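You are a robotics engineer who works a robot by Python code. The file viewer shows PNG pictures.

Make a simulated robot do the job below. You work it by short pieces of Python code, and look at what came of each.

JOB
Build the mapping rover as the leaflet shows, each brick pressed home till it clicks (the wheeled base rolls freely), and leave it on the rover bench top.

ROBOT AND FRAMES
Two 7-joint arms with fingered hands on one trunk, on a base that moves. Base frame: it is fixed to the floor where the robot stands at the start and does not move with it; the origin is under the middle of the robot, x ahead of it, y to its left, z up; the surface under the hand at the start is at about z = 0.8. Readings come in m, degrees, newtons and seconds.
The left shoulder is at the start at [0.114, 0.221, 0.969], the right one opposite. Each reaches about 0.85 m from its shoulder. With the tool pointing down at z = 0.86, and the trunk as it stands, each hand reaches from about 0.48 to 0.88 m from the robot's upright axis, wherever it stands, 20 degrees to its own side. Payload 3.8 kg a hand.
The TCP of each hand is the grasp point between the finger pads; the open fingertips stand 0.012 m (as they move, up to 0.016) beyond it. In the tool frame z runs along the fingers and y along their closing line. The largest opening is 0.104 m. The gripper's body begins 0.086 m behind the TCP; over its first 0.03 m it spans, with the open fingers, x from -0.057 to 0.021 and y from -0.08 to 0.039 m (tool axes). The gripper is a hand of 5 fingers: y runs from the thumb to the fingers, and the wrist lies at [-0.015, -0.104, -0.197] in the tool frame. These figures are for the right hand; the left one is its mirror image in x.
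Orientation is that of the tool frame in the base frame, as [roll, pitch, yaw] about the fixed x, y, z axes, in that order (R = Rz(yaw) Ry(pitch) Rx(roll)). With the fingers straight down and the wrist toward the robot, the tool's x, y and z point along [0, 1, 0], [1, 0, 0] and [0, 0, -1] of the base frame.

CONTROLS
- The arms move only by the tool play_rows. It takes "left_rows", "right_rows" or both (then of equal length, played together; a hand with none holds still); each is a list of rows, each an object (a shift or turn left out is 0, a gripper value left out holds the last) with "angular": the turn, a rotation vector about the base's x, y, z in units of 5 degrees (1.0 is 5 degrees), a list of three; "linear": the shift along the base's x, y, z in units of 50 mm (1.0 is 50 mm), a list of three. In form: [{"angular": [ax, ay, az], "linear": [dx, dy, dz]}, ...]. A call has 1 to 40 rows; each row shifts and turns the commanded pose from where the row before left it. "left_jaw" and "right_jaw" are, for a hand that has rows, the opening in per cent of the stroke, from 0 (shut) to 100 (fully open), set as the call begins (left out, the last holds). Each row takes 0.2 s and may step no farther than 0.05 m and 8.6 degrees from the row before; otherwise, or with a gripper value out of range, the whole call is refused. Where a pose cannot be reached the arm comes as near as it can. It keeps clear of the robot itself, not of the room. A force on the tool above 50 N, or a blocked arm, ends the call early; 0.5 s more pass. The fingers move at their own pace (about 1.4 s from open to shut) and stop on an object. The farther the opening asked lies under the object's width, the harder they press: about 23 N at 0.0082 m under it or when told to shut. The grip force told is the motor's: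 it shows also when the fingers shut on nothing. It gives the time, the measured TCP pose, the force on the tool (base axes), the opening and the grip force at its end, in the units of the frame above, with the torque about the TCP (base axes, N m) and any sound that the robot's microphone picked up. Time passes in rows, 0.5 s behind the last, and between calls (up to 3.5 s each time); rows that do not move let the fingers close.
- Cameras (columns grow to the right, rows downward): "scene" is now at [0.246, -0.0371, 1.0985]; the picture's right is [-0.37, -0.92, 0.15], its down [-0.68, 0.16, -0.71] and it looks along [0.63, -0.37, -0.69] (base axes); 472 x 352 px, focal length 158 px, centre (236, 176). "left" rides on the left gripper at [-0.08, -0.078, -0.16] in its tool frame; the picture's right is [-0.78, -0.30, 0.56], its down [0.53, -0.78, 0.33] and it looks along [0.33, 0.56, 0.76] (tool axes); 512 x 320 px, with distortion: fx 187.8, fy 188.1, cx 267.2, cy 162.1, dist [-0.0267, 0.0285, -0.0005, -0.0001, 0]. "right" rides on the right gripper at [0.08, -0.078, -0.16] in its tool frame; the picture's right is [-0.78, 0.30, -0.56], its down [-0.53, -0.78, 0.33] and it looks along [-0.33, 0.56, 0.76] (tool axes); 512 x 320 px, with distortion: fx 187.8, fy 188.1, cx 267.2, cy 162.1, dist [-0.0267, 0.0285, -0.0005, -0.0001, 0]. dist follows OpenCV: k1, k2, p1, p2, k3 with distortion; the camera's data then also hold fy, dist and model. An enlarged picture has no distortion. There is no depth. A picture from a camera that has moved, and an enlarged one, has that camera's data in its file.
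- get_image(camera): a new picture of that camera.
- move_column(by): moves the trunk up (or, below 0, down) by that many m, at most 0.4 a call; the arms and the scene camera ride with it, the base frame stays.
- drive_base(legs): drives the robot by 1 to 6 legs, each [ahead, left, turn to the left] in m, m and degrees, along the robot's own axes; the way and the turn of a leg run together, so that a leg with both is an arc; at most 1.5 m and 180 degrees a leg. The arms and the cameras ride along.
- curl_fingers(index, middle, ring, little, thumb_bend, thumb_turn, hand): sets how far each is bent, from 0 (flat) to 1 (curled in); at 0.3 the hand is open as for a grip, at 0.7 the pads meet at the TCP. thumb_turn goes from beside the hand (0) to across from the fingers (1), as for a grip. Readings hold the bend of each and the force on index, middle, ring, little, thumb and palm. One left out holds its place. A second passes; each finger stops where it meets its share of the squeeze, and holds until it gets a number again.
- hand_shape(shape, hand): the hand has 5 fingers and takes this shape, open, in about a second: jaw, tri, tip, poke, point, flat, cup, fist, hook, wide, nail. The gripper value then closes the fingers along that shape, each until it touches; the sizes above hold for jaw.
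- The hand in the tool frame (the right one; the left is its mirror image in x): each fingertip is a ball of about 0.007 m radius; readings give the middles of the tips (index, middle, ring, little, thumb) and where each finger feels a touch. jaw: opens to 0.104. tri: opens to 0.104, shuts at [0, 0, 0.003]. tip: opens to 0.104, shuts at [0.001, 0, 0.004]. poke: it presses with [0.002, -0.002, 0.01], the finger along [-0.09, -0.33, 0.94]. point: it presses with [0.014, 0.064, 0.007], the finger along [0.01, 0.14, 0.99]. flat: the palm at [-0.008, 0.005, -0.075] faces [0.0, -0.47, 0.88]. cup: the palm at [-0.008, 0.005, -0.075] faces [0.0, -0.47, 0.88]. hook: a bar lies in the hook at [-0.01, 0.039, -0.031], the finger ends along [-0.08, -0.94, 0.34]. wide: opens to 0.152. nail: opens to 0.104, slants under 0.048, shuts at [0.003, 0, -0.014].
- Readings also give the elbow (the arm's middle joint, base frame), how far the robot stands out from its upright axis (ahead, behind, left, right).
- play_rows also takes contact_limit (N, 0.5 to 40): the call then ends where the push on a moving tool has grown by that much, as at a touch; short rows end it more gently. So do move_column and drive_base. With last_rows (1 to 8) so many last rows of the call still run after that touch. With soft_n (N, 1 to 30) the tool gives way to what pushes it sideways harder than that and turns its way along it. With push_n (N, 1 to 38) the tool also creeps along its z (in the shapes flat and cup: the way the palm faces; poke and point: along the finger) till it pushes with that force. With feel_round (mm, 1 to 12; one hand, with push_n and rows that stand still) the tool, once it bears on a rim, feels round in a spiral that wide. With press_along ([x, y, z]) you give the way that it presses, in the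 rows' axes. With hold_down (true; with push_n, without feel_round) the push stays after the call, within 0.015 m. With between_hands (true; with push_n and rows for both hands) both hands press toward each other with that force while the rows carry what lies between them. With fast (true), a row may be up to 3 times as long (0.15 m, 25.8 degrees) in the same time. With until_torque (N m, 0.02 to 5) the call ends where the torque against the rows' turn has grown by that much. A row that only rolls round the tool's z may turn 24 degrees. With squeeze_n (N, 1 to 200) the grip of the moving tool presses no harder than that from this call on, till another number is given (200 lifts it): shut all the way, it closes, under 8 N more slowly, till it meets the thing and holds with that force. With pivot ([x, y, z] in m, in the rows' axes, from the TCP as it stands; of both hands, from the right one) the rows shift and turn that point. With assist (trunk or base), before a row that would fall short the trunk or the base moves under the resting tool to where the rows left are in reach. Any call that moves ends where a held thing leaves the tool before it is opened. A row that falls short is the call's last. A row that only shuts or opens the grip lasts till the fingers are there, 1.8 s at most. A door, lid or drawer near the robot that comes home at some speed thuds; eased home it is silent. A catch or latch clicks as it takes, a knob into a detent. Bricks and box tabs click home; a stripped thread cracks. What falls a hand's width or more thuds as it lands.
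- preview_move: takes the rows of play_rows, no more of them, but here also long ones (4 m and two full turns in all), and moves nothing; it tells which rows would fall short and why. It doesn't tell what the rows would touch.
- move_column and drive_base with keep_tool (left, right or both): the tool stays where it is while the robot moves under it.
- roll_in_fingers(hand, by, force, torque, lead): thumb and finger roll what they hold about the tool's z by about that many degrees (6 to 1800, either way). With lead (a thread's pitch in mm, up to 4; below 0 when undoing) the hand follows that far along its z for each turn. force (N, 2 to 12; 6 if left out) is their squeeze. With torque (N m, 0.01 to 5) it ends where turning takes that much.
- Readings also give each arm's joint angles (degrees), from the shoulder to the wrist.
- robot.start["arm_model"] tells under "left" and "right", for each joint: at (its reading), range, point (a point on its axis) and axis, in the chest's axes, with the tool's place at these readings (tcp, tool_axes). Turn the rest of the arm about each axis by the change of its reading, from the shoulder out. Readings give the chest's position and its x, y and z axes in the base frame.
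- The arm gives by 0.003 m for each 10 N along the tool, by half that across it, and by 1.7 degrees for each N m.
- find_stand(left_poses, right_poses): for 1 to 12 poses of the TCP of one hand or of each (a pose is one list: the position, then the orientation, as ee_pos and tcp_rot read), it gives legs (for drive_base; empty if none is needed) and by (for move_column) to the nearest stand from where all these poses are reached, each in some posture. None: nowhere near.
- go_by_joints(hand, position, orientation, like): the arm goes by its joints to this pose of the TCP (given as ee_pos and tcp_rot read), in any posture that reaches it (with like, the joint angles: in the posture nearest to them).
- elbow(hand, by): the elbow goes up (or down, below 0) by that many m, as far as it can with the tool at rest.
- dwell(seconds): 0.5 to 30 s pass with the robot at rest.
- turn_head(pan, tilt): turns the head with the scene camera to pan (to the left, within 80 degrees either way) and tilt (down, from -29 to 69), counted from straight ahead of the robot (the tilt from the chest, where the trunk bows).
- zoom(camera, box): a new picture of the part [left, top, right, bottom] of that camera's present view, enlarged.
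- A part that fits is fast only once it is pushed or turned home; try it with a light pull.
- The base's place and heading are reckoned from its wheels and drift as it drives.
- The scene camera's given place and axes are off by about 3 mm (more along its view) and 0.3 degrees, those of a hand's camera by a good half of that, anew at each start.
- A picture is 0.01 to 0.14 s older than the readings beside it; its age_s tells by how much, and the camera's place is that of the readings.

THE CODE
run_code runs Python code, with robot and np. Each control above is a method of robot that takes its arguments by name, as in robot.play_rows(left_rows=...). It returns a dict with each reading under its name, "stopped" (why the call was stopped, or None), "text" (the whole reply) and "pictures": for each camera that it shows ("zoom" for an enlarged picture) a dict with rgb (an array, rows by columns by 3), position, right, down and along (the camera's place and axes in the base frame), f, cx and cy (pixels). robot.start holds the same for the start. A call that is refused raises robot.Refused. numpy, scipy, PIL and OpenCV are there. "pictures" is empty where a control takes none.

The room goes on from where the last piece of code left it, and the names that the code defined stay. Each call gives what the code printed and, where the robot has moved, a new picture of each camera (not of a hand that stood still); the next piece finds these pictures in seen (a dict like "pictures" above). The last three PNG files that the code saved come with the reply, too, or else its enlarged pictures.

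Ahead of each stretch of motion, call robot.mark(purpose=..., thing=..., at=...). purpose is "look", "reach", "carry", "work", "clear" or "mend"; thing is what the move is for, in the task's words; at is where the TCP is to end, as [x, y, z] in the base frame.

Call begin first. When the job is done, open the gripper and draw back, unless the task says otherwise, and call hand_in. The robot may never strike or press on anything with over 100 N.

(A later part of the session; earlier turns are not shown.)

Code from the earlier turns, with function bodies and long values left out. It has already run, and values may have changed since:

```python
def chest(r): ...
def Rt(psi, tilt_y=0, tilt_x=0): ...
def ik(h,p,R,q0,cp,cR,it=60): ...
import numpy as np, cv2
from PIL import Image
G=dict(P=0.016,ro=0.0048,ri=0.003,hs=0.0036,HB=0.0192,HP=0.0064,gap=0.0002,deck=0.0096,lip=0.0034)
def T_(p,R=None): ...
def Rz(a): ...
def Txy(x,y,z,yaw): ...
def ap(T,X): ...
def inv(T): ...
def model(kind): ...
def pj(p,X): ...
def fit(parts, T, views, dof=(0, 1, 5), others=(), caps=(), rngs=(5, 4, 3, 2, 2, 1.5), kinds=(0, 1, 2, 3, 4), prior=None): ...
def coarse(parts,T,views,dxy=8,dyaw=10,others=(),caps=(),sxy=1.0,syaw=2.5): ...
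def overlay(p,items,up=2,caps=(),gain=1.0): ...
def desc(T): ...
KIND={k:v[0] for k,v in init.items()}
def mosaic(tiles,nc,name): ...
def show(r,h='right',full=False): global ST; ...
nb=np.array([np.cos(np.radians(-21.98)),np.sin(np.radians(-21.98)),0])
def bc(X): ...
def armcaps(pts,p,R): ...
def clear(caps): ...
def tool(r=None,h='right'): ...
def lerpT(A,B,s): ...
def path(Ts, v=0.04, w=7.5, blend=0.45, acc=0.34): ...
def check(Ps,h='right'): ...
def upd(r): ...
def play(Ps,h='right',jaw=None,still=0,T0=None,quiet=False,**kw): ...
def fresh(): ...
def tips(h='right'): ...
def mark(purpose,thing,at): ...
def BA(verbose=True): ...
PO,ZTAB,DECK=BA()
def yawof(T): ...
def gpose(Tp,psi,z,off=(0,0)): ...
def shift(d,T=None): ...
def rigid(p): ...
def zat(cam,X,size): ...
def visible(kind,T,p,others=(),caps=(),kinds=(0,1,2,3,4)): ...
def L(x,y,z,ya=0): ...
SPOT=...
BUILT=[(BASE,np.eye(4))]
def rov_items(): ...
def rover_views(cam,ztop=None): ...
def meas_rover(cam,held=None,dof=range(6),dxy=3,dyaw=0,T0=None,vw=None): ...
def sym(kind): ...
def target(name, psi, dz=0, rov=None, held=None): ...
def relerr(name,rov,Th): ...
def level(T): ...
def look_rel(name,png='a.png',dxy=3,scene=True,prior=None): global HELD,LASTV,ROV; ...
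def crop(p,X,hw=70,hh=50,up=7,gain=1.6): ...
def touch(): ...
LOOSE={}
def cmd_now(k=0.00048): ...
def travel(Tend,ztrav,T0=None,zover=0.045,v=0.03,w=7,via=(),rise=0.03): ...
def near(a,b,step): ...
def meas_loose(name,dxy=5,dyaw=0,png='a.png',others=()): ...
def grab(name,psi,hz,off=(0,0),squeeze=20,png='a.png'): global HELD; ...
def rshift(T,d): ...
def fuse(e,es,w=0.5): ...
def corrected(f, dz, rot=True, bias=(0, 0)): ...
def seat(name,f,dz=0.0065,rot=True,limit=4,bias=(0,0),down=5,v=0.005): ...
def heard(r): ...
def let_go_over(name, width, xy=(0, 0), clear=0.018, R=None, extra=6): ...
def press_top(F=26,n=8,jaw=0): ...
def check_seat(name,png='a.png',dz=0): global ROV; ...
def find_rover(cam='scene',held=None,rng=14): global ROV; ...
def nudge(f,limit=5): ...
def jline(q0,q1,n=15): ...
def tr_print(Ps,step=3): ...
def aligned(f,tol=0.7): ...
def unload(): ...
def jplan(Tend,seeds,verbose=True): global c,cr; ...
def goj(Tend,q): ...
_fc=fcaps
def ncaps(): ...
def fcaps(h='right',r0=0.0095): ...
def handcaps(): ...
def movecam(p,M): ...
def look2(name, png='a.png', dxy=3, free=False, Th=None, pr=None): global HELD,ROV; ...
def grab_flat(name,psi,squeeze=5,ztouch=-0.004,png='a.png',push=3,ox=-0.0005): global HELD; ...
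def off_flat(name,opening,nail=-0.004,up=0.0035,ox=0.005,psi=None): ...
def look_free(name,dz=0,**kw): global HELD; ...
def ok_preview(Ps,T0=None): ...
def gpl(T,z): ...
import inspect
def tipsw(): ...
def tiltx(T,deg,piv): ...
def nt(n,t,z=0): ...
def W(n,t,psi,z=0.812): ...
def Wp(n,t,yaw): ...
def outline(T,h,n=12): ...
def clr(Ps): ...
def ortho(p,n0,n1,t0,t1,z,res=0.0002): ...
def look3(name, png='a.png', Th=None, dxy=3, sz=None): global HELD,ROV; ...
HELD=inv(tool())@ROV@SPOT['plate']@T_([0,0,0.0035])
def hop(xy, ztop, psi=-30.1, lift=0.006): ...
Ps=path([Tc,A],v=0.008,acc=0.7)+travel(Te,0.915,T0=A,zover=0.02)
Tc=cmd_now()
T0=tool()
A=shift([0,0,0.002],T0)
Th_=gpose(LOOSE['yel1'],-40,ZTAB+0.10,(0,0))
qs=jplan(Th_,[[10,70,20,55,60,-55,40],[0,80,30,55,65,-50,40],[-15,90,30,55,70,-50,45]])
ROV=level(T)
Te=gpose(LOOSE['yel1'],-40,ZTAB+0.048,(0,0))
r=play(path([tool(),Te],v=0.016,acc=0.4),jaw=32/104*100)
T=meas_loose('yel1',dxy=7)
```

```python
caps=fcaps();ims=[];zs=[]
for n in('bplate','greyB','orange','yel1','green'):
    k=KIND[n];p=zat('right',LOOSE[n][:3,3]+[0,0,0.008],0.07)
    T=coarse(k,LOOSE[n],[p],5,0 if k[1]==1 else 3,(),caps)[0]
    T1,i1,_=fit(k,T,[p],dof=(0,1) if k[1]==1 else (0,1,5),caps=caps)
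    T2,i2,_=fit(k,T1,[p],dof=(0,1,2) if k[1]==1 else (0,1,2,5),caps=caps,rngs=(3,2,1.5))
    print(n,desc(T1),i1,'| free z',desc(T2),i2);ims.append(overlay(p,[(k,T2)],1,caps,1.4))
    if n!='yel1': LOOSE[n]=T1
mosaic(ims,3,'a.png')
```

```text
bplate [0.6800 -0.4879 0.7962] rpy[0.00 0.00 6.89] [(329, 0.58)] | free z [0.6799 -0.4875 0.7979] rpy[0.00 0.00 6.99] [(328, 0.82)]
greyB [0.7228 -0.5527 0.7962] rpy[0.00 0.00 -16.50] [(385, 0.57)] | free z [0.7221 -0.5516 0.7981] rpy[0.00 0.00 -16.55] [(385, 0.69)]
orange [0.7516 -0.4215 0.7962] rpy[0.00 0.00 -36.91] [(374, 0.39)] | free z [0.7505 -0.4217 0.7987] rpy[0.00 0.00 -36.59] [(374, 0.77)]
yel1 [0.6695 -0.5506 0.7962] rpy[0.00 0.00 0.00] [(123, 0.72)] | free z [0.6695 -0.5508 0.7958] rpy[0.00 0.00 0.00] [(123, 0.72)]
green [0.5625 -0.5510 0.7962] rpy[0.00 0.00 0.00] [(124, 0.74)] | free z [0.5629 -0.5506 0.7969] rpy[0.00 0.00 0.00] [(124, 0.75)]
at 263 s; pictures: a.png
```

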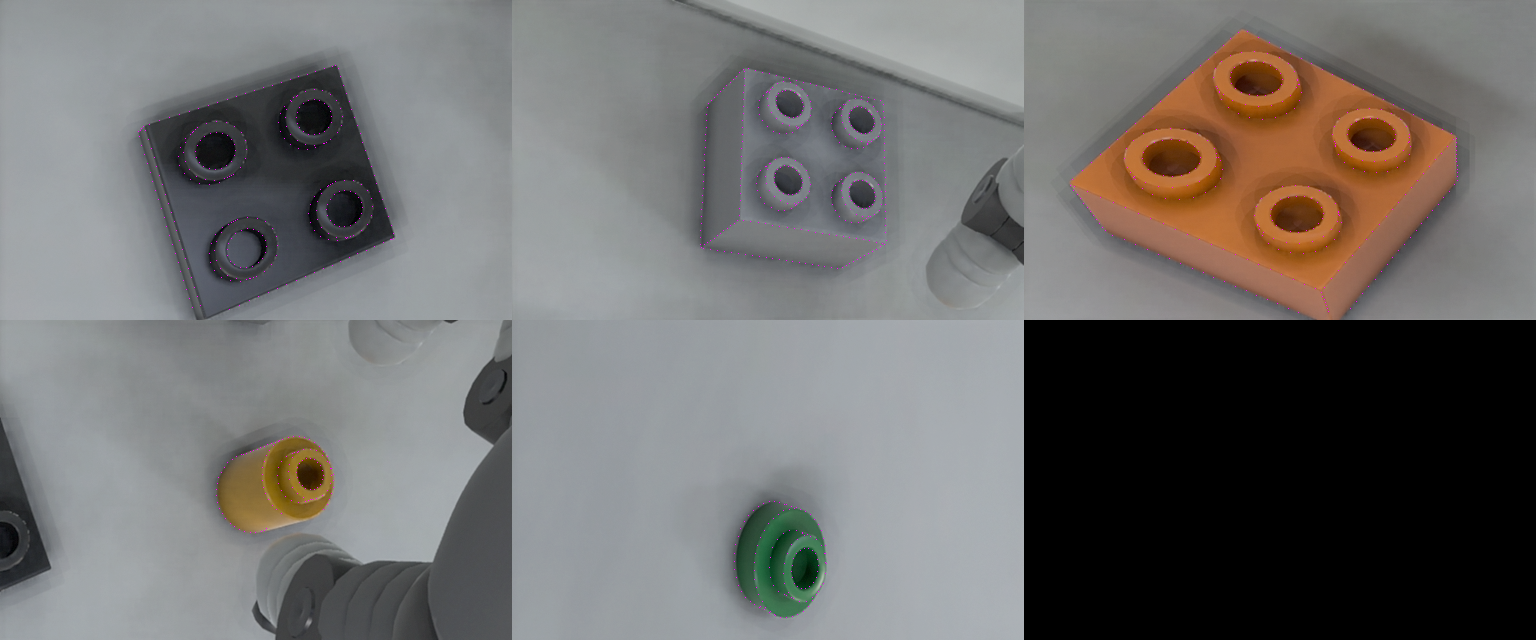

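```python
ZTAB=0.798
_model0=model if '_model0' not in globals() else _model0
G['rr']=0.0078
def model(kind):
    M=_model0(kind)
    if kind[0] in('round','rplate'): c=M['cyl'][0];M['cyl'][0]=(c[0],c[1],G['rr'])+tuple(c[3:])
    return M
for n in('bplate','greyB','orange','green','yel1'):
    k=KIND[n];p=zat('right',LOOSE[n][:3,3]+[0,0,0.008],0.07);T=LOOSE[n].copy();T[2,3]=ZTAB
    if k[1]==1:
        for rr in(0.0072,0.0074,0.0076,0.0078):
            G['rr']=rr;T1,i1,obs=fit(k,T,[p],dof=(0,1),caps=caps);o=obs[0];res_=((pj(p,ap(T1,o[1]))-o[2])*o[3]).sum(1)
            print(n,rr,desc(T1),i1,np.round(np.median(abs(res_[o[4]>0.3])),2))
    else:
        LOOSE[n]=fit(k,T,[p],dof=(0,1,5),caps=caps)[0]
for n in LOOSE:
    LOOSE[n][2,3]=ZTAB
```

```text
green 0.0072 [0.5635 -0.5500 0.7980] rpy[0.00 0.00 0.00] [(120, 0.47)] 0.32
green 0.0074 [0.5635 -0.5500 0.7980] rpy[0.00 0.00 0.00] [(121, 0.55)] 0.34
green 0.0076 [0.5634 -0.5500 0.7980] rpy[0.00 0.00 0.00] [(122, 0.61)] 0.45
green 0.0078 [0.5635 -0.5500 0.7980] rpy[0.00 0.00 0.00] [(124, 0.71)] 0.35
yel1 0.0072 [0.6694 -0.5496 0.7980] rpy[0.00 0.00 0.00] [(127, 0.46)] 0.51
yel1 0.0074 [0.6694 -0.5497 0.7980] rpy[0.00 0.00 0.00] [(125, 0.63)] 0.45
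yel1 0.0076 [0.6694 -0.5496 0.7980] rpy[0.00 0.00 0.00] [(123, 0.62)] 0.42
yel1 0.0078 [0.6694 -0.5496 0.7980] rpy[0.00 0.00 0.00] [(123, 0.54)] 0.44
at 263 s; pictures: 787_zoom.png, 788_zoom.png, 789_zoom.png
```

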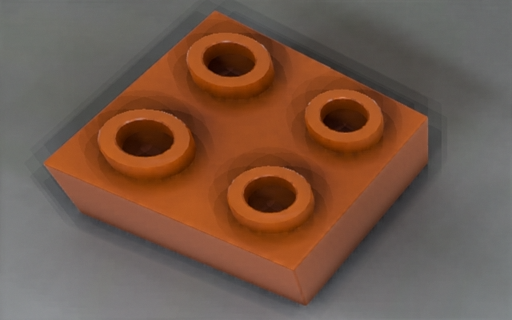

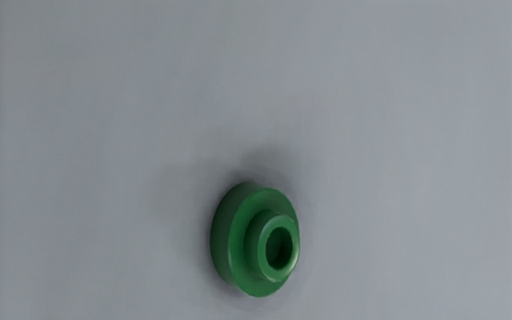

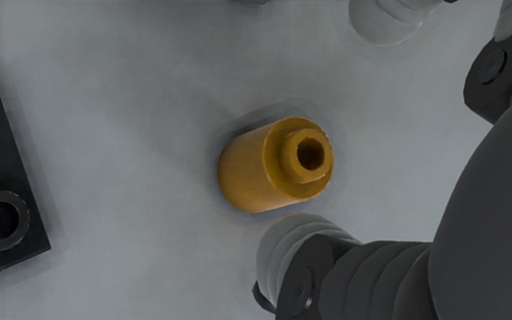

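```python
G['rr']=0.0077
LOOSE['yel1']=Txy(0.6694,-0.5498,ZTAB,0)
ok=grab('yel1',-40,0.0165,off=(-0.0003,0.0008),squeeze=14);print(tips()[[0,4]])
```

```text
t 265.5 pos [0.6696, -0.5519, 0.8142] rot [-179.9, 0.1, 50.5] F [-0.9, 0.0, -0.8] open 0.0303 grip 0.2 [0.1, 0.1, 0.0, 0.1, 0.1, 0.0] stopped None ["right joints allow a turn about the tool's z of: [40.0, -60.0]"]
t 267.0 pos [0.6701, -0.552, 0.814] rot [-179.9, 0.1, 50.5] F [-0.1, 0.5, 0.6] open 0.0118 grip 13.7 [12.2, 0.0, 0.0, 0.0, 12.1, 0.0] stopped None ["right joints allow a turn about the tool's z of: [40.0, -60.0]"]
['right_mean force: [0.54, 0.06, 0.16]', 'right_torque: [0.01, 0.03, 0.0]', 'right_touch: [[0.0009, 0.006, 0.0043], -, -, -, [0.0016, -0.0088, 0.0013]]']
fit [0.6696 -0.5520 0.7940] rpy[1.42 0.06 0.00] [(79, 0.7)]
in tool [-0.0003 -0.0003 0.0200] rpy[-178.57 0.08 50.50]
[[ 0.0015  0.01    0.0039]
 [ 0.     -0.0149  0.0019]]
at 267 s; pictures: scene, right, a.png
```

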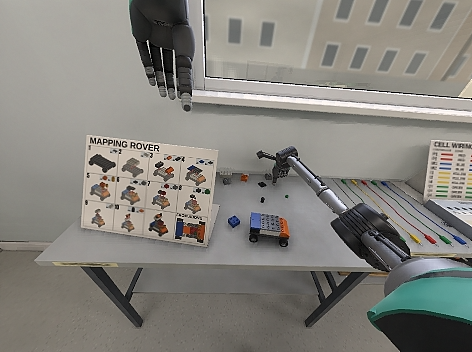

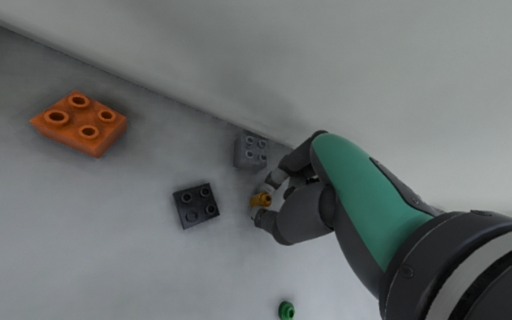

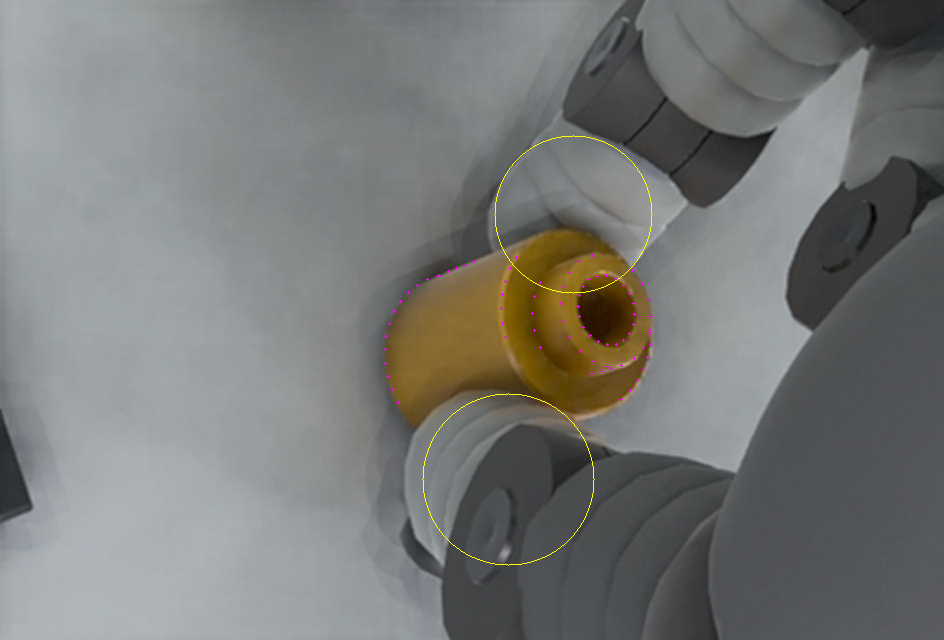

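```python
def refit_held(name,z=ZTAB,png='a.png'):
    global HELD
    k=KIND[name];T=tool()@HELD;T=Txy(T[0,3],T[1,3],z,yawof(T));p=zat('right',T[:3,3]+[0,0,0.01],0.06);caps=fcaps()
    T=coarse(k,T,[p],3,0,(),caps,sxy=0.5)[0]
    T,i,_=fit(k,T,[p],dof=(0,1,3,4) if k[1]==1 else (0,1,3,4,5),caps=caps,prior=np.array([0,0,0,.05,.05,0]));HELD=inv(tool())@T;print('in tool',desc(HELD),i)
    if png: Image.fromarray(overlay(p,[(k,T)],2,caps,1.3)).save(png)
refit_held('yel1',png=None)
def rtarget(name,psi,dz):
    # round parts: any heading
    Hh=HELD@T_([0,0,0],Rz(0));T=level(ROV)@SPOT[name]@T_([0,0,dz])@inv(HELD)
    c=ap(ROV,SPOT[name][:3,3]);M=T_(c,Rz(psi-(yawof(T)-90)))@T_(-c);return M@T
Te=rtarget('yel1',15,0.012);print(desc(Te))
Ps=travel(Te,0.905,zover=0.035);check(Ps);print(ok_preview(Ps))
mark('carry','yellow round brick',Te[:3,3])
r=play(Ps);print(ST['right_joint angles']);touch()
e=look2('yel1')
```

```text
in tool [0.0014 -0.0021 0.0160] rpy[-179.89 -0.49 50.50] [(95, 0.64)]
[0.4347 -0.4057 0.8769] rpy[179.55 -0.23 105.00]
rows 16 leaflet 0.150 wall 0.056 elbow z>=0.98 joint margin 16 ik err 0.0000 end q [-13.  60.  30. 128.  66. -71.   6.]
True
t 270.7 pos [0.4338, -0.4042, 0.8772] rot [179.6, -0.2, 104.7] F [0.0, -0.4, 0.1] open 0.0106 grip 13.7 [12.5, 0.1, 0.0, 0.0, 12.6, 0.0] stopped None ["right joints allow a turn about the tool's z of: [80.0, -190.0]"]
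[-12.4, 59.0, 29.6, 128.3, 65.1, -72.4, 6.2]
['right_torque: [0.0, 0.01, -0.04]', 'right_touch: [[0.003, 0.0062, 0.0044], -, -, -, [0.0035, -0.0086, 0.0025]]']
held [0.0032 -0.0018 0.0167] rpy[-178.67 0.55 50.51] slid [1.8 0.3 0.7] | rover [0.4297 -0.3575 0.8294] rpy[-0.14 -0.13 -119.88] [(1098, 0.79), (1350, 0.77)] [(2243, 0.85)] scene-hand [ 1.8 -0.7  0.3]
err hand [-2.75  0.24 10.3  -1.51  1.42  0.  ] [(80, 0.7)] 
err both [-2.67 -0.72 11.86 -1.05  1.19  0.  ] [(85, 0.71), (84, 0.79)]
at 271 s; pictures: scene, right, a.png
```

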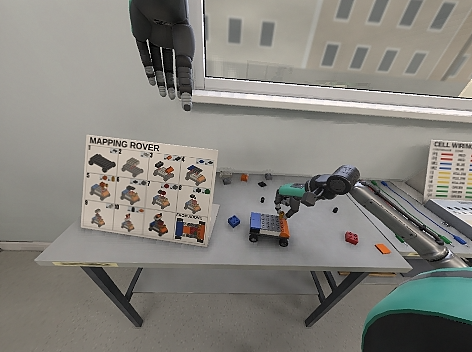

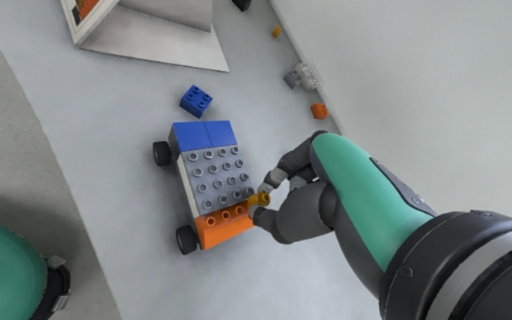

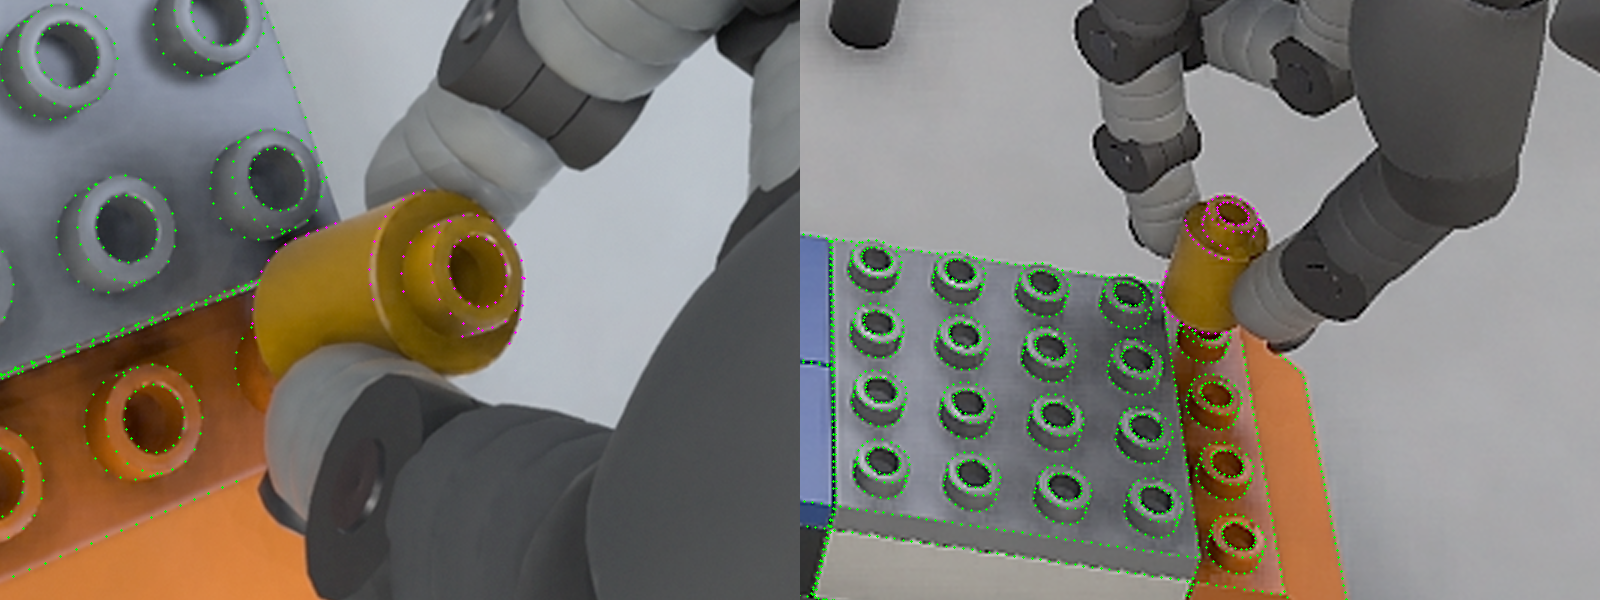

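```python
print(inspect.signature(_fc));print([(np.round(ap(inv(tool()),a),3),np.round(ap(inv(tool()),b),3),r_) for a,b,r_ in fcaps()])
def lookr(name,png='a.png',dxy=2,free=False,Th=None,r0=0.0068):
    global HELD,ROV
    fresh();k=KIND[name];Th=tool()@HELD if Th is None else Th
    Ts,is_,vs_,cs=meas_rover('scene',(k,Th),dxy=dxy+1,T0=level(ROV))
    Tr,ir,vw,_=meas_rover('right',(k,Th),dxy=dxy+1,T0=Ts)
    if free: Th=Tr@inv(level(ROV))@Th
    caps=[(a,b,r_-0.0095+r0) for a,b,r_ in fcaps()]
    oth=[(a,Tr@b) for a,b in BUILT]
    ph=zat('right',Th[:3,3]+[0,0,model(k)['h']*0.6],0.05);ps=movecam(zat('scene',Th[:3,3],0.08),Tr@inv(Ts))
    pr=np.array([0,0,.02,.015,.015,0])
    T1=coarse(k,Th,[ph,ps],2,0,oth,caps,sxy=0.5)[0]
    T2,i2,_=fit(k,T1,[ph,ps],dof=range(5),caps=caps,others=oth,prior=pr,rngs=(4,3,2,2,1.5))
    e=relerr(name,Tr,T2);e[3:5]=np.degrees([-(Tr[:3,:3].T@T2[:3,2])[1],(Tr[:3,:3].T@T2[:3,2])[0]]);e[5]=0
    H2=inv(tool())@T2
    print('held',desc(H2),'slid',np.round((H2[:3,3]-HELD[:3,3])*1e3,1),'| rover',desc(Tr),ir,is_,'scene-hand',np.round((Ts[:3,3]-Tr[:3,3])*1e3,1));print('err',np.round(e,2),i2)
    HELD=H2;ROV=Tr
    if png:
        u,v=(pj(ps,T2[:3,3]+[0,0,0.008])*5).astype(int);im=np.pad(overlay(ps,[(k,T2)]+oth,5,caps,1.4),((500,500),(500,500),(0,0)))[v+500-300:v+500+300,u+500-400:u+500+400]
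        mosaic([overlay(ph,[(k,T2)]+oth,2,caps,1.3)[20:620,112:912],im],2,png)
    return e
e=lookr('yel1')
```

```text
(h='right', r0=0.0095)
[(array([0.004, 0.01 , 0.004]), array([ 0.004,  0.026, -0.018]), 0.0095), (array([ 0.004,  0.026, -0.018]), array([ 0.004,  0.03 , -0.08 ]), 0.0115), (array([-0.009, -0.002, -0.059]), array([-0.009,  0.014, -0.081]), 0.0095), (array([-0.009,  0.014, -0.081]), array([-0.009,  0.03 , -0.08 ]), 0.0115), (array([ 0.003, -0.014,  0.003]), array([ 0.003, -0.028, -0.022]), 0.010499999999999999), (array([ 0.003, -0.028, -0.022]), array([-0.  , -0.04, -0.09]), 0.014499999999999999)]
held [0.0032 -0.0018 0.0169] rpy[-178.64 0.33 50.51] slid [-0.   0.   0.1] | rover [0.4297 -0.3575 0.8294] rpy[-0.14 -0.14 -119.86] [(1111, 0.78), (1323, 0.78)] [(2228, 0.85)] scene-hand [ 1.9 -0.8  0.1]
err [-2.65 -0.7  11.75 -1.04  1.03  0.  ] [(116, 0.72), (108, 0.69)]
at 271 s; pictures: a.png
```

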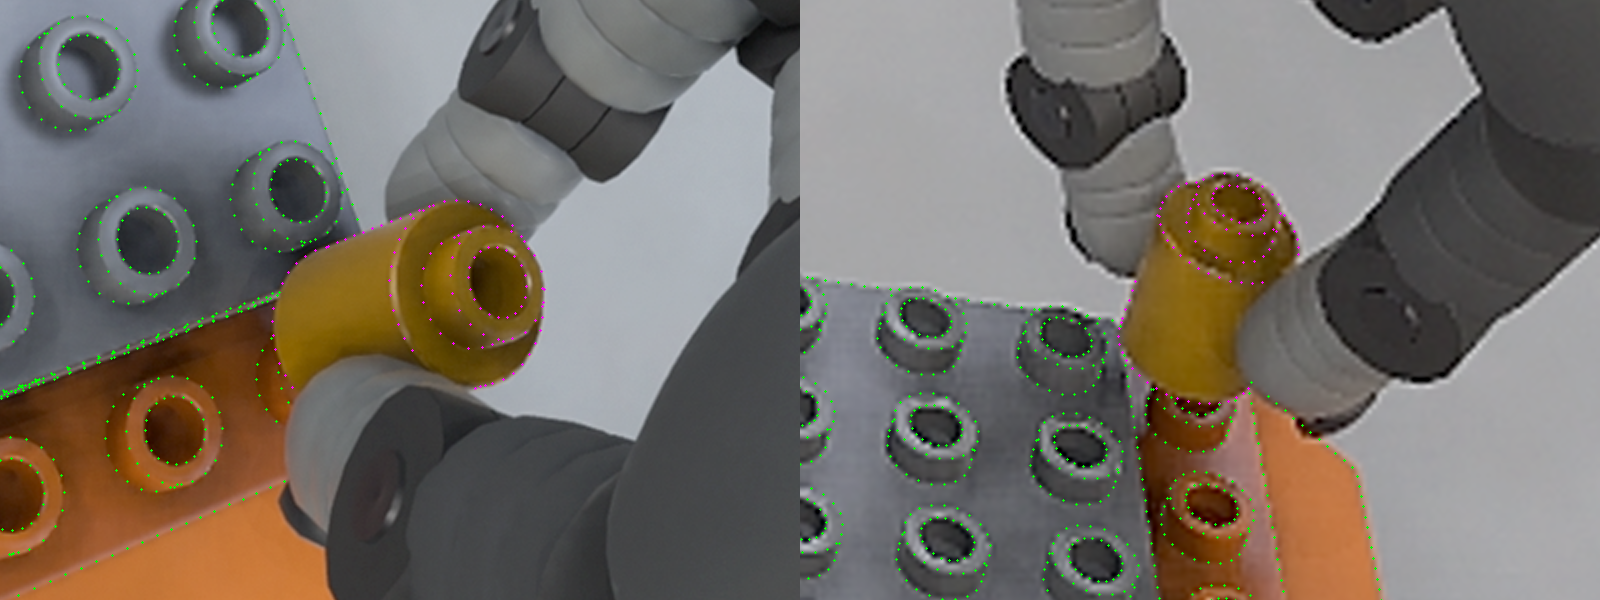

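```python
r=seat('yel1',e,dz=0.008,bias=(0.4,0),limit=3,down=5,v=0.004);print(heard(r))
e=lookr('yel1')
```

```text
t 273.1 pos [0.4337, -0.4083, 0.8685] rot [179.4, 1.3, 104.6] F [0.3, -0.2, 1.2] open 0.0117 grip 14.2 [12.8, 0.0, 0.1, 0.0, 12.9, 0.0] stopped stopped in row 8 (right hand): the force on the tool changed by as much as was asked; the commanded pose now lies on the row's line, as far along as the tool got ["right joints allow a turn about the tool's z of: [80.0, -190.0]", "stopped in row 8 (right hand): the force on the tool changed by as much as was asked; the commanded pose now lies on the row's line, as far along as the tool got"]
['right_torque: [0.04, 0.0, -0.02]', 'right_touch: [[0.0034, 0.0066, 0.004], -, -, -, [0.0027, -0.0095, 0.0017]]']
False
held [0.0039 -0.0017 0.0165] rpy[-176.51 1.61 50.56] slid [ 0.7  0.1 -0.4] | rover [0.4302 -0.3592 0.8297] rpy[-0.19 -0.12 -119.95] [(1125, 0.8), (1322, 0.76)] [(2196, 0.84)] scene-hand [ 1.5  0.8 -0.2]
err [-0.57 -0.05  3.06 -1.77  1.58  0.  ] [(112, 0.65), (100, 0.76)]
at 273 s; pictures: scene, right, a.png
```

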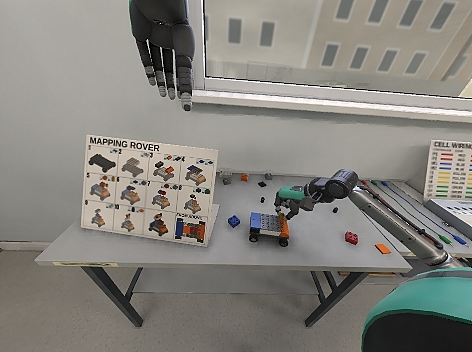

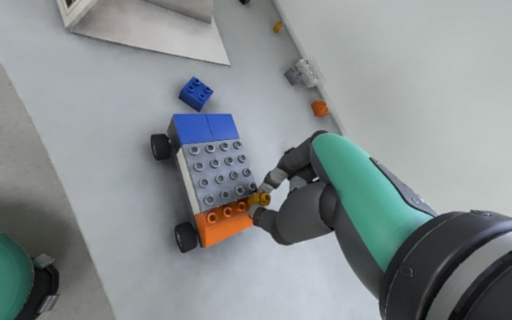

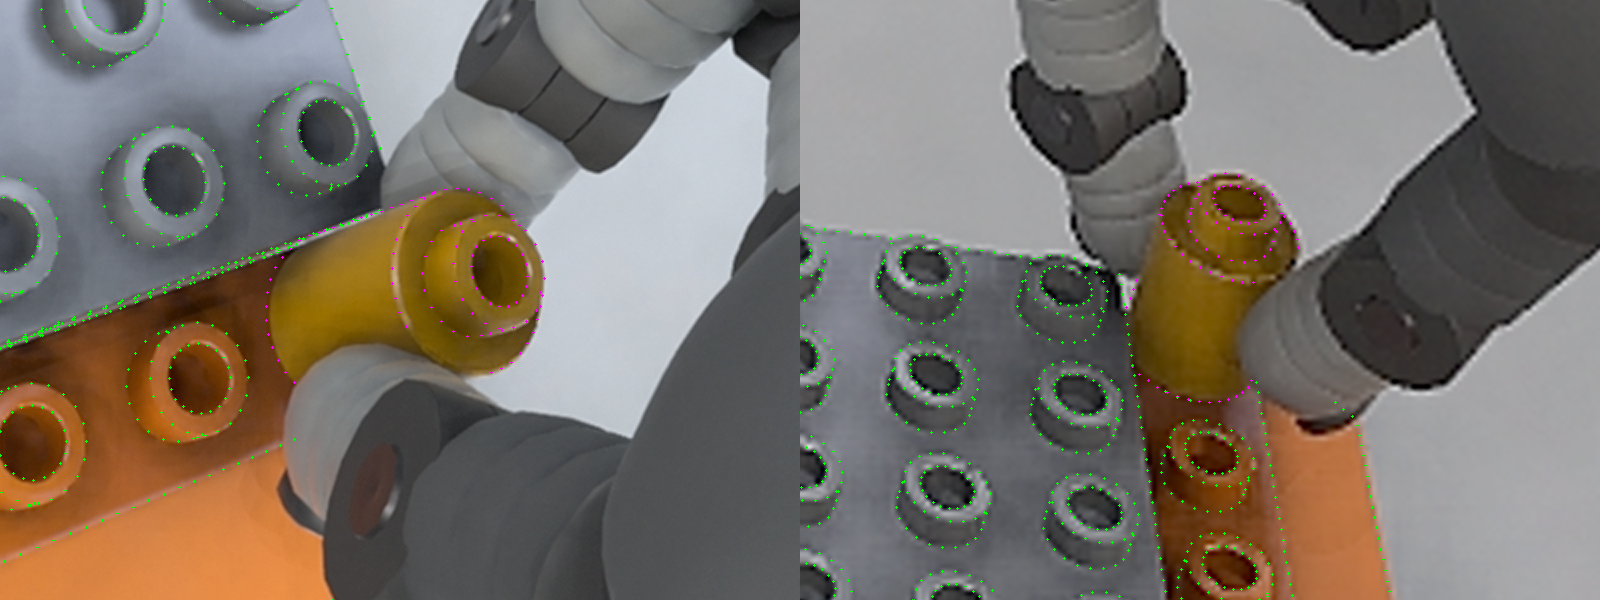

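```python
mark('work','yellow round brick (press it home)',tool()[:3,3]-[0,0,0.003])
r=play([],still=5,push_n=10);touch();print(heard(r))
e=lookr('yel1')
```

```text
t 274.3 pos [0.4347, -0.4067, 0.8666] rot [179.0, 1.4, 104.6] F [-0.5, -0.8, 10.2] open 0.0123 grip 13.9 [19.0, 0.1, 0.0, 0.0, 14.0, 0.0] stopped None ["right joints allow a turn about the tool's z of: [80.0, -190.0]"]
['right_mean force: [-0.5, 0.09, 6.47]', 'right_torque: [0.09, -0.02, -0.04]', 'right_touch: [[0.0042, 0.0063, 0.0054], -, -, -, [0.0033, -0.0094, 0.0026]]']
False
held [0.0037 -0.0021 0.0165] rpy[-175.84 1.35 50.57] slid [-0.2 -0.4  0.1] | rover [0.4308 -0.3573 0.8302] rpy[-0.14 -0.06 -119.93] [(1147, 0.8), (1272, 0.76)] [(2179, 0.85)] scene-hand [ 1.2 -0.5 -0.7]
err [-0.13  0.35  0.61 -2.16  1.54  0.  ] [(117, 0.73), (104, 0.69)]
at 274 s; pictures: scene, a.png
```

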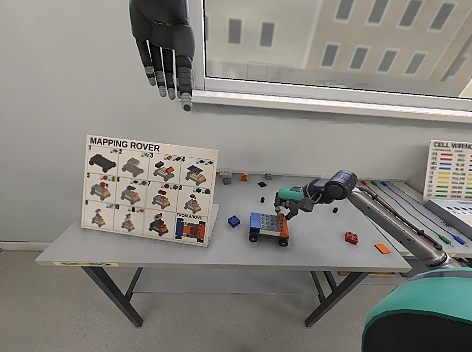

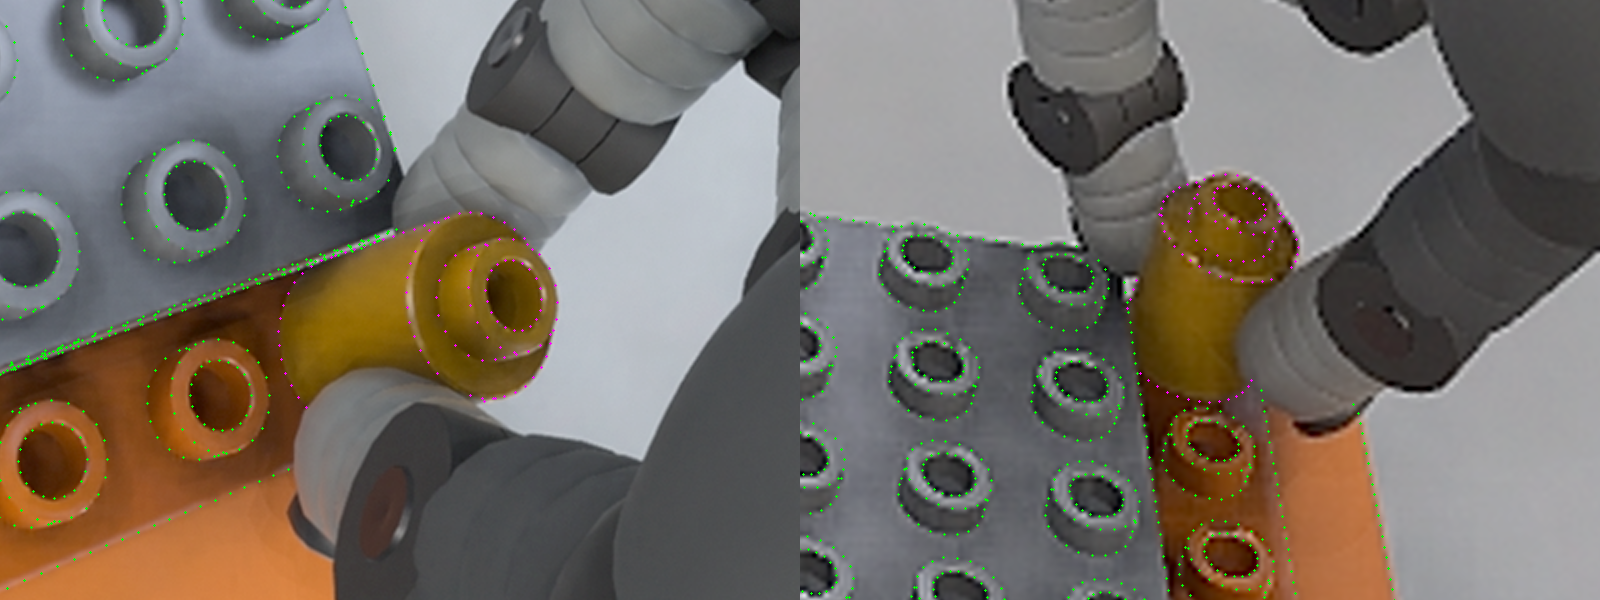

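```python
r=let_go_over('yel1',16,xy=(0,0),clear=0.017,R=Rt(15),extra=8)
r=play([],still=6,jaw=0,squeeze_n=10,push_n=12);touch();print(heard(r))
HELD=inv(tool())@level(ROV)@SPOT['yel1'];e=lookr('yel1',free=True)
```

```text
t 276.2 pos [0.4311, -0.4044, 0.8889] rot [-179.7, -0.1, 105.2] F [-0.2, 0.3, -1.3] open 0.0249 grip 0.1 [0.0, 0.1, 0.0, 0.0, 0.0, 0.0] stopped None ["right joints allow a turn about the tool's z of: [80.0, -190.0]"]
t 278.7 pos [0.4302, -0.4028, 0.883] rot [-179.9, 0.0, 105.1] F [-1.9, 1.1, 11.1] open 0.0 grip 4.9 [0.0, 0.1, 0.0, 0.0, 15.3, 0.1] stopped None ["right joints allow a turn about the tool's z of: [80.0, -190.0]", 'heard: click']
['right_mean force: [-0.51, 0.4, 7.74]', 'right_torque: [-0.04, 0.01, -0.02]', 'right_touch: [-, -, -, -, [0.0002, -0.0033, 0.0052]]']
True
held [-0.0035 -0.0013 0.0340] rpy[179.48 -0.62 -134.97] slid [-2.  -2.5  0.4] | rover [0.4285 -0.3598 0.8301] rpy[-0.16 0.00 -119.93] [(1036, 0.78), (1402, 0.79)] [(2214, 0.86)] scene-hand [ 1.5 -1.5 -0.6]
err [-0.14  0.38 -0.26 -0.43  0.54  0.  ] [(36, 0.81), (47, 0.83)]
at 279 s; pictures: scene, right, a.png
```

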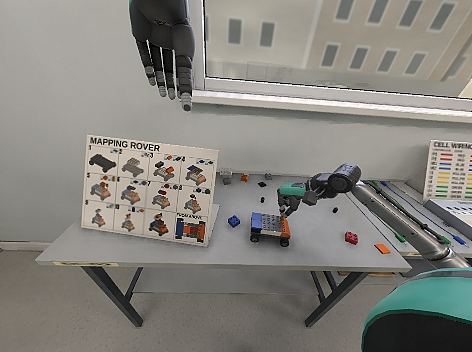

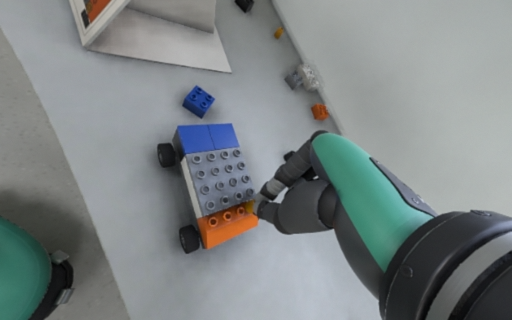

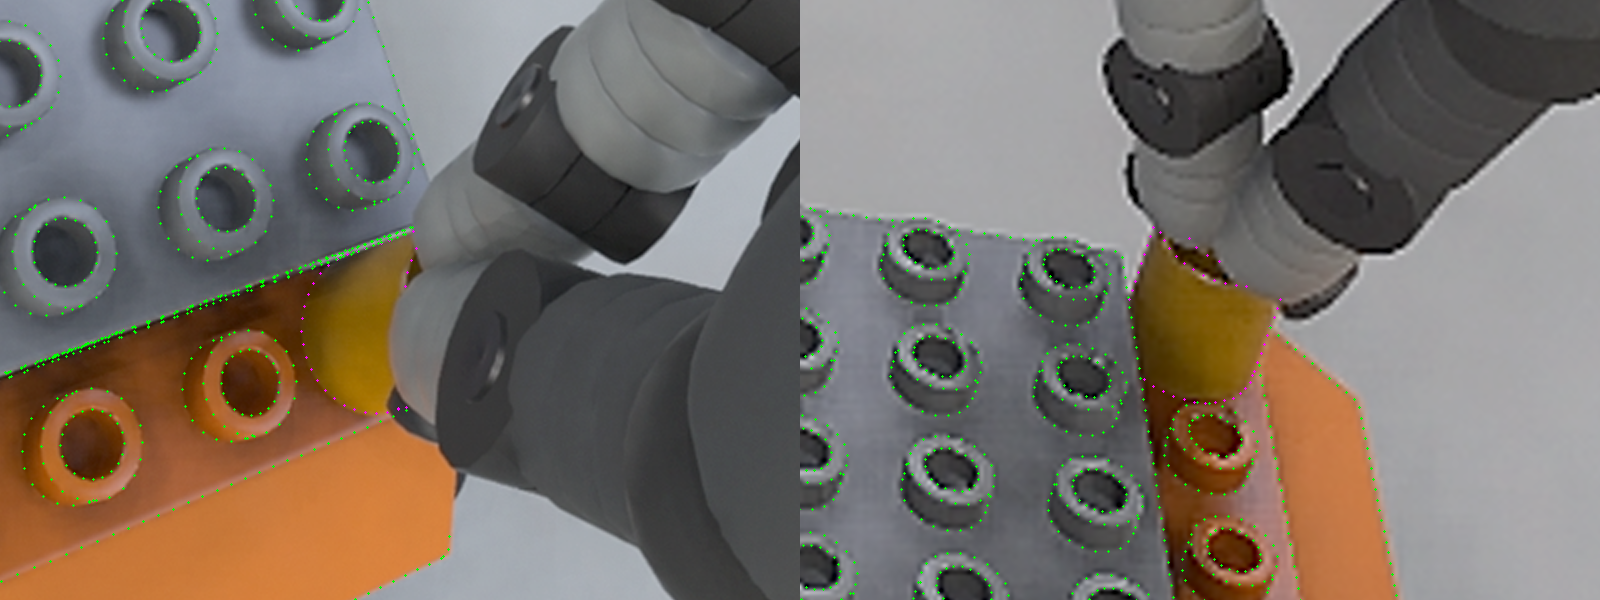

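```python
BUILT.append((KIND['yel1'],SPOT['yel1']))
def leave(d,jaw=None,up=0.04):
    Tc=cmd_now();T0=tool();A=shift([0,0,0.002],T0)
    return play(path([Tc,A],v=0.008,acc=0.7)+path([A,shift([0,0,min(up,d[2])],T0),shift(d,T0)],v=0.025,acc=0.4),T0=Tc,jaw=jaw)
def drive(dx,dy=0,dth=0):
    r=robot.drive_base(legs=[[float(dx),float(dy),float(dth)]]);show(r);upd(r);print(r['robot x, y, heading'],r['stands out']);return r
mark('clear','yellow round brick',tool()[:3,3]+[0.02,0,0.05])
r=leave([0.02,0.0,0.05])
mark('reach','second yellow round brick',LOOSE['yel2'][:3,3]+[0,0,0.018])
r=drive(0.12)
fresh();T,vw,caps=find_rover(rng=6);ROV=level(T)
for psi in(10,20,30,40):
    Te=gpose(LOOSE['yel2'],psi,ZTAB+0.048,(0,0));V=lerpT(tool(),Te,0.6);V[:3,3]=[0.76,-0.33,0.925]
    Ps=travel(Te,0.92,zover=0.035,via=[V]);print(psi);check(Ps+[shift([0,0,-0.03],Te)]);print(ok_preview(Ps+[shift([0,0,-0.03],Te)]))
```

```text
t 280.4 pos [0.4491, -0.4051, 0.9325] rot [-179.4, 0.0, 105.1] F [-0.3, 0.5, 0.8] open 0.0 grip 9.6 [0.0, 0.1, 0.1, 0.1, 0.0, 0.1] stopped None ["right joints allow a turn about the tool's z of: [160.0, -180.0]"]
t 282.5 pos [0.5732, -0.4046, 0.9321] rot [-179.4, 0.0, 105.1] F [-0.3, 0.4, 0.4] open 0.0 grip 10.5 [0.1, 0.0, 0.0, 0.0, 0.0, 0.0] stopped None []
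[0.1218, -0.0529, 0.1] [0.569, 0.384, 0.331, 0.571]
rover scene [0.4308 -0.3623 0.8298] rpy[-0.06 0.06 -119.99] [(2342, 0.83)] moved [ 1.   3.2 -0.3]
10
rows 18 leaflet 0.049 wall 0.012 elbow z>=1.02 joint margin 0 ik err 0.1049 end q [-66. 147.  54.  64.  90. -33.  36.]
True
20
rows 18 leaflet 0.054 wall 0.008 elbow z>=1.02 joint margin 0 ik err 0.1051 end q [-66. 147.  53.  61. 106. -30.  14.]
True
30
rows 18 leaflet 0.059 wall 0.005 elbow z>=1.02 joint margin 0 ik err 0.1147 end q [-66. 147.  53.  57. 124. -30. -12.]
True
40
rows 18 leaflet 0.065 wall 0.002 elbow z>=1.02 joint margin 0 ik err 0.1332 end q [-66. 147.  53.  52. 140. -34. -35.]
True
at 286 s; pictures: scene, right, left, 846_zoom.png
```

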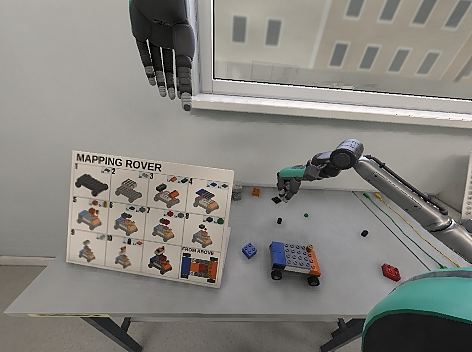

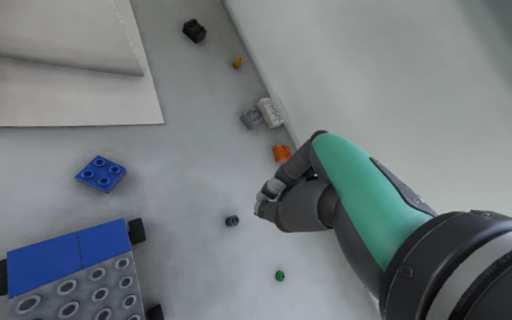

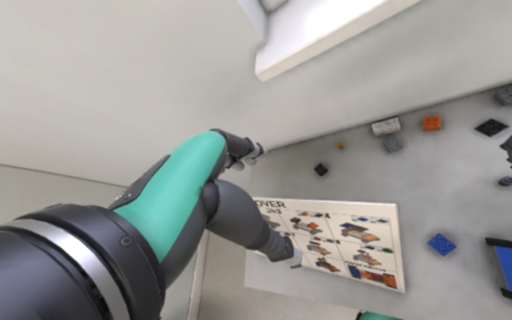

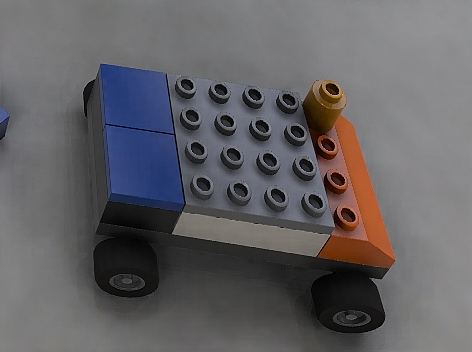

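```python
print(ST['right_joint angles'],ST['right_elbow'])
p=zat('right',nt(0.90,0.10,ZTAB),0.3);im,ns,ts=ortho(p,0.74,0.96,-0.05,0.25,ZTAB,res=0.0004)
g=im.astype(float).mean(2)
for t in(0.08,0.12,0.16,0.2):
    j=np.argmin(abs(ts-t));pr=cv2.GaussianBlur(g[:,max(0,j-15):j+15].mean(1)[:,None],(0,0),1.0)[:,0];m=(ns>0.89)&(ns<0.94)
    print(t,np.round(ns[m][::4],3)[[0,-1]],np.round(pr[m][::4]).astype(int).tolist())
im=im.copy()
for n in np.arange(0.74,0.96,0.02): cv2.line(im,(0,int((0.96-n)/0.0004)),(25,int((0.96-n)/0.0004)),(255,0,0),1)
Image.fromarray((255*(im/255.)**0.7).astype(np.uint8)).save('a.png')
for n in('yel2','black22','whiteB','greyA'):
    k=KIND[n];p=zat('right',LOOSE[n][:3,3]+[0,0,0.008],0.09)
    T=coarse(k,LOOSE[n],[p],7,0 if k[1]==1 else 3,(),())[0];T1,i1,_=fit(k,T,[p],dof=(0,1) if k[1]==1 else (0,1,5));print(n,desc(T1),i1,bc(T1[:3,3]));LOOSE[n]=T1
def leanx(T,deg): return tiltx(T,deg,[0,0,0.003])
Te=leanx(gpose(LOOSE['yel2'],8,ZTAB+0.048,(0,0)),4);print(ap(Te,[[0,0.02,0],[0,-0.02,0]]))
```

```text
[-3.8, 68.1, 28.1, 125.2, 72.9, -76.1, 9.6] [0.1876, -0.5501, 1.0106]
0.08 [0.94 0.89] [136, 136, 136, 136, 132, 128, 125, 122, 118, 116, 113, 109, 101, 95, 89, 85, 75, 77, 79, 82, 84, 87, 89, 91, 93, 93, 93, 93, 93, 92, 91, 91]
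0.12 [0.94 0.89] [134, 134, 134, 132, 128, 124, 120, 116, 113, 111, 107, 104, 97, 91, 86, 81, 72, 74, 76, 78, 80, 82, 84, 86, 88, 88, 87, 87, 86, 85, 83, 81]
0.16 [0.94 0.89] [131, 130, 130, 128, 123, 119, 115, 113, 110, 107, 104, 101, 93, 86, 80, 74, 67, 70, 72, 74, 76, 78, 80, 82, 84, 84, 84, 84, 84, 84, 85, 85]
0.2 [0.94 0.89] [129, 128, 127, 125, 120, 116, 113, 109, 106, 103, 99, 95, 88, 84, 78, 73, 63, 67, 69, 71, 73, 75, 76, 78, 80, 80, 80, 80, 80, 81, 81, 81]
yel2 [0.8356 -0.2170 0.7980] rpy[0.00 0.00 0.00] [(133, 0.52)] [0.8561 0.1115 0.798 ]
black22 [0.7990 -0.1253 0.7980] rpy[0.00 0.00 9.86] [(376, 0.62)] [0.7878 0.1829 0.798 ]
whiteB [0.8087 -0.3443 0.7980] rpy[0.00 0.00 -111.95] [(651, 0.75)] [ 0.8788 -0.0166  0.798 ]
greyA [0.7525 -0.3276 0.7980] rpy[0.00 0.00 -4.08] [(381, 0.77)] [ 0.8204 -0.0221  0.798 ]
[[ 0.8556 -0.2142  0.8446]
 [ 0.8161 -0.2198  0.8474]]
at 289 s; pictures: a.png
```

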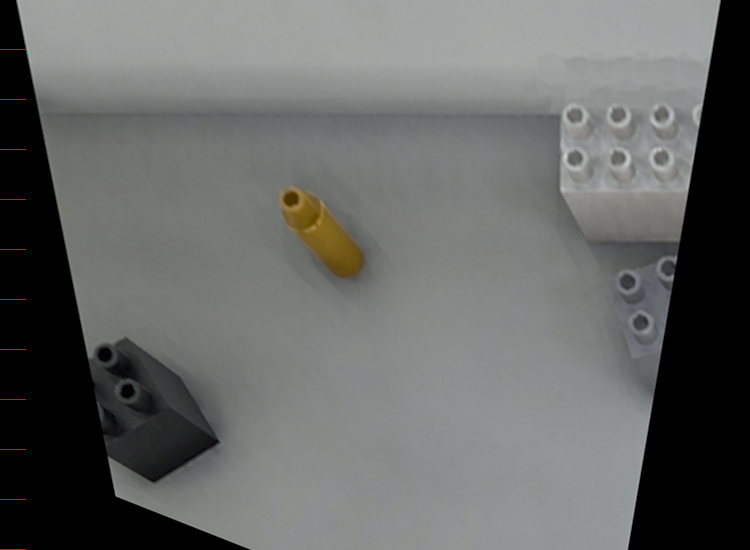

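```python
Te=leanx(gpose(LOOSE['yel2'],6,ZTAB+0.046,(0,0)),-4)
Tm=leanx(T_([0.76,-0.30,0.915],Rt(6)),-4)
qs=jplan(Tm,[[45,45,-10,75,55,-75,10],[60,40,-25,70,50,-80,10],[25,55,5,80,60,-70,10]])
def track_from(q,Ps):
    c,cr=chest(ST);out=[]
    for T in Ps:
        q,err,mg,pts=ik('right',T[:3,3],T[:3,:3],q,c,cr,it=10);caps=armcaps(pts,T[:3,3],T[:3,:3]);out.append((np.round(q),round(err,4),round(clear(caps),3),round(min(0.914-max(a@nb,b@nb)-r for a,b,r in caps),3),pts[3].round(2)))
    return out
Ps=path([Tm,shift([0,0,0.04],Te),Te,shift([0,0,-0.028],Te)],v=0.02)
for q in qs: 
    o=track_from(q,Ps);print(o[-1],min(x[2] for x in o))
```

```text
[ 55.  38. -26.  95.  39. -81.  19.] err 0.0000 mg 34 elbow [ 0.3713 -0.4413  0.9596] min z 0.892 leaflet 0.046 dev 0.047 [[0.61, -0.42, 0.91], [0.66, -0.4, 0.9], [0.72, -0.35, 0.9]]
[ 57.  40. -29.  95.  41. -79.  21.] err 0.0000 mg 36 elbow [ 0.3704 -0.4499  0.9685] min z 0.893 leaflet 0.046 dev 0.044 [[0.61, -0.41, 0.91], [0.66, -0.39, 0.9], [0.72, -0.34, 0.9]]
[ 56.  39. -27.  95.  40. -80.  20.] err 0.0000 mg 35 elbow [ 0.3709 -0.4455  0.9638] min z 0.893 leaflet 0.046 dev 0.046 [[0.61, -0.41, 0.91], [0.66, -0.4, 0.9], [0.72, -0.35, 0.9]]
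(array([ 61.,  20., -37.,  68.,  28., -64.,  19.]), np.float64(0.0), np.float64(0.042), np.float64(0.016), array([ 0.42, -0.36,  0.95])) 0.026
(array([ 62.,  22., -39.,  68.,  30., -64.,  21.]), np.float64(0.0), np.float64(0.043), np.float64(0.016), array([ 0.42, -0.36,  0.96])) 0.027
(array([ 62.,  21., -38.,  68.,  29., -64.,  20.]), np.float64(0.0), np.float64(0.042), np.float64(0.016), array([ 0.42, -0.36,  0.95])) 0.026
at 289 s; pictures: none, as the robot has not moved
```

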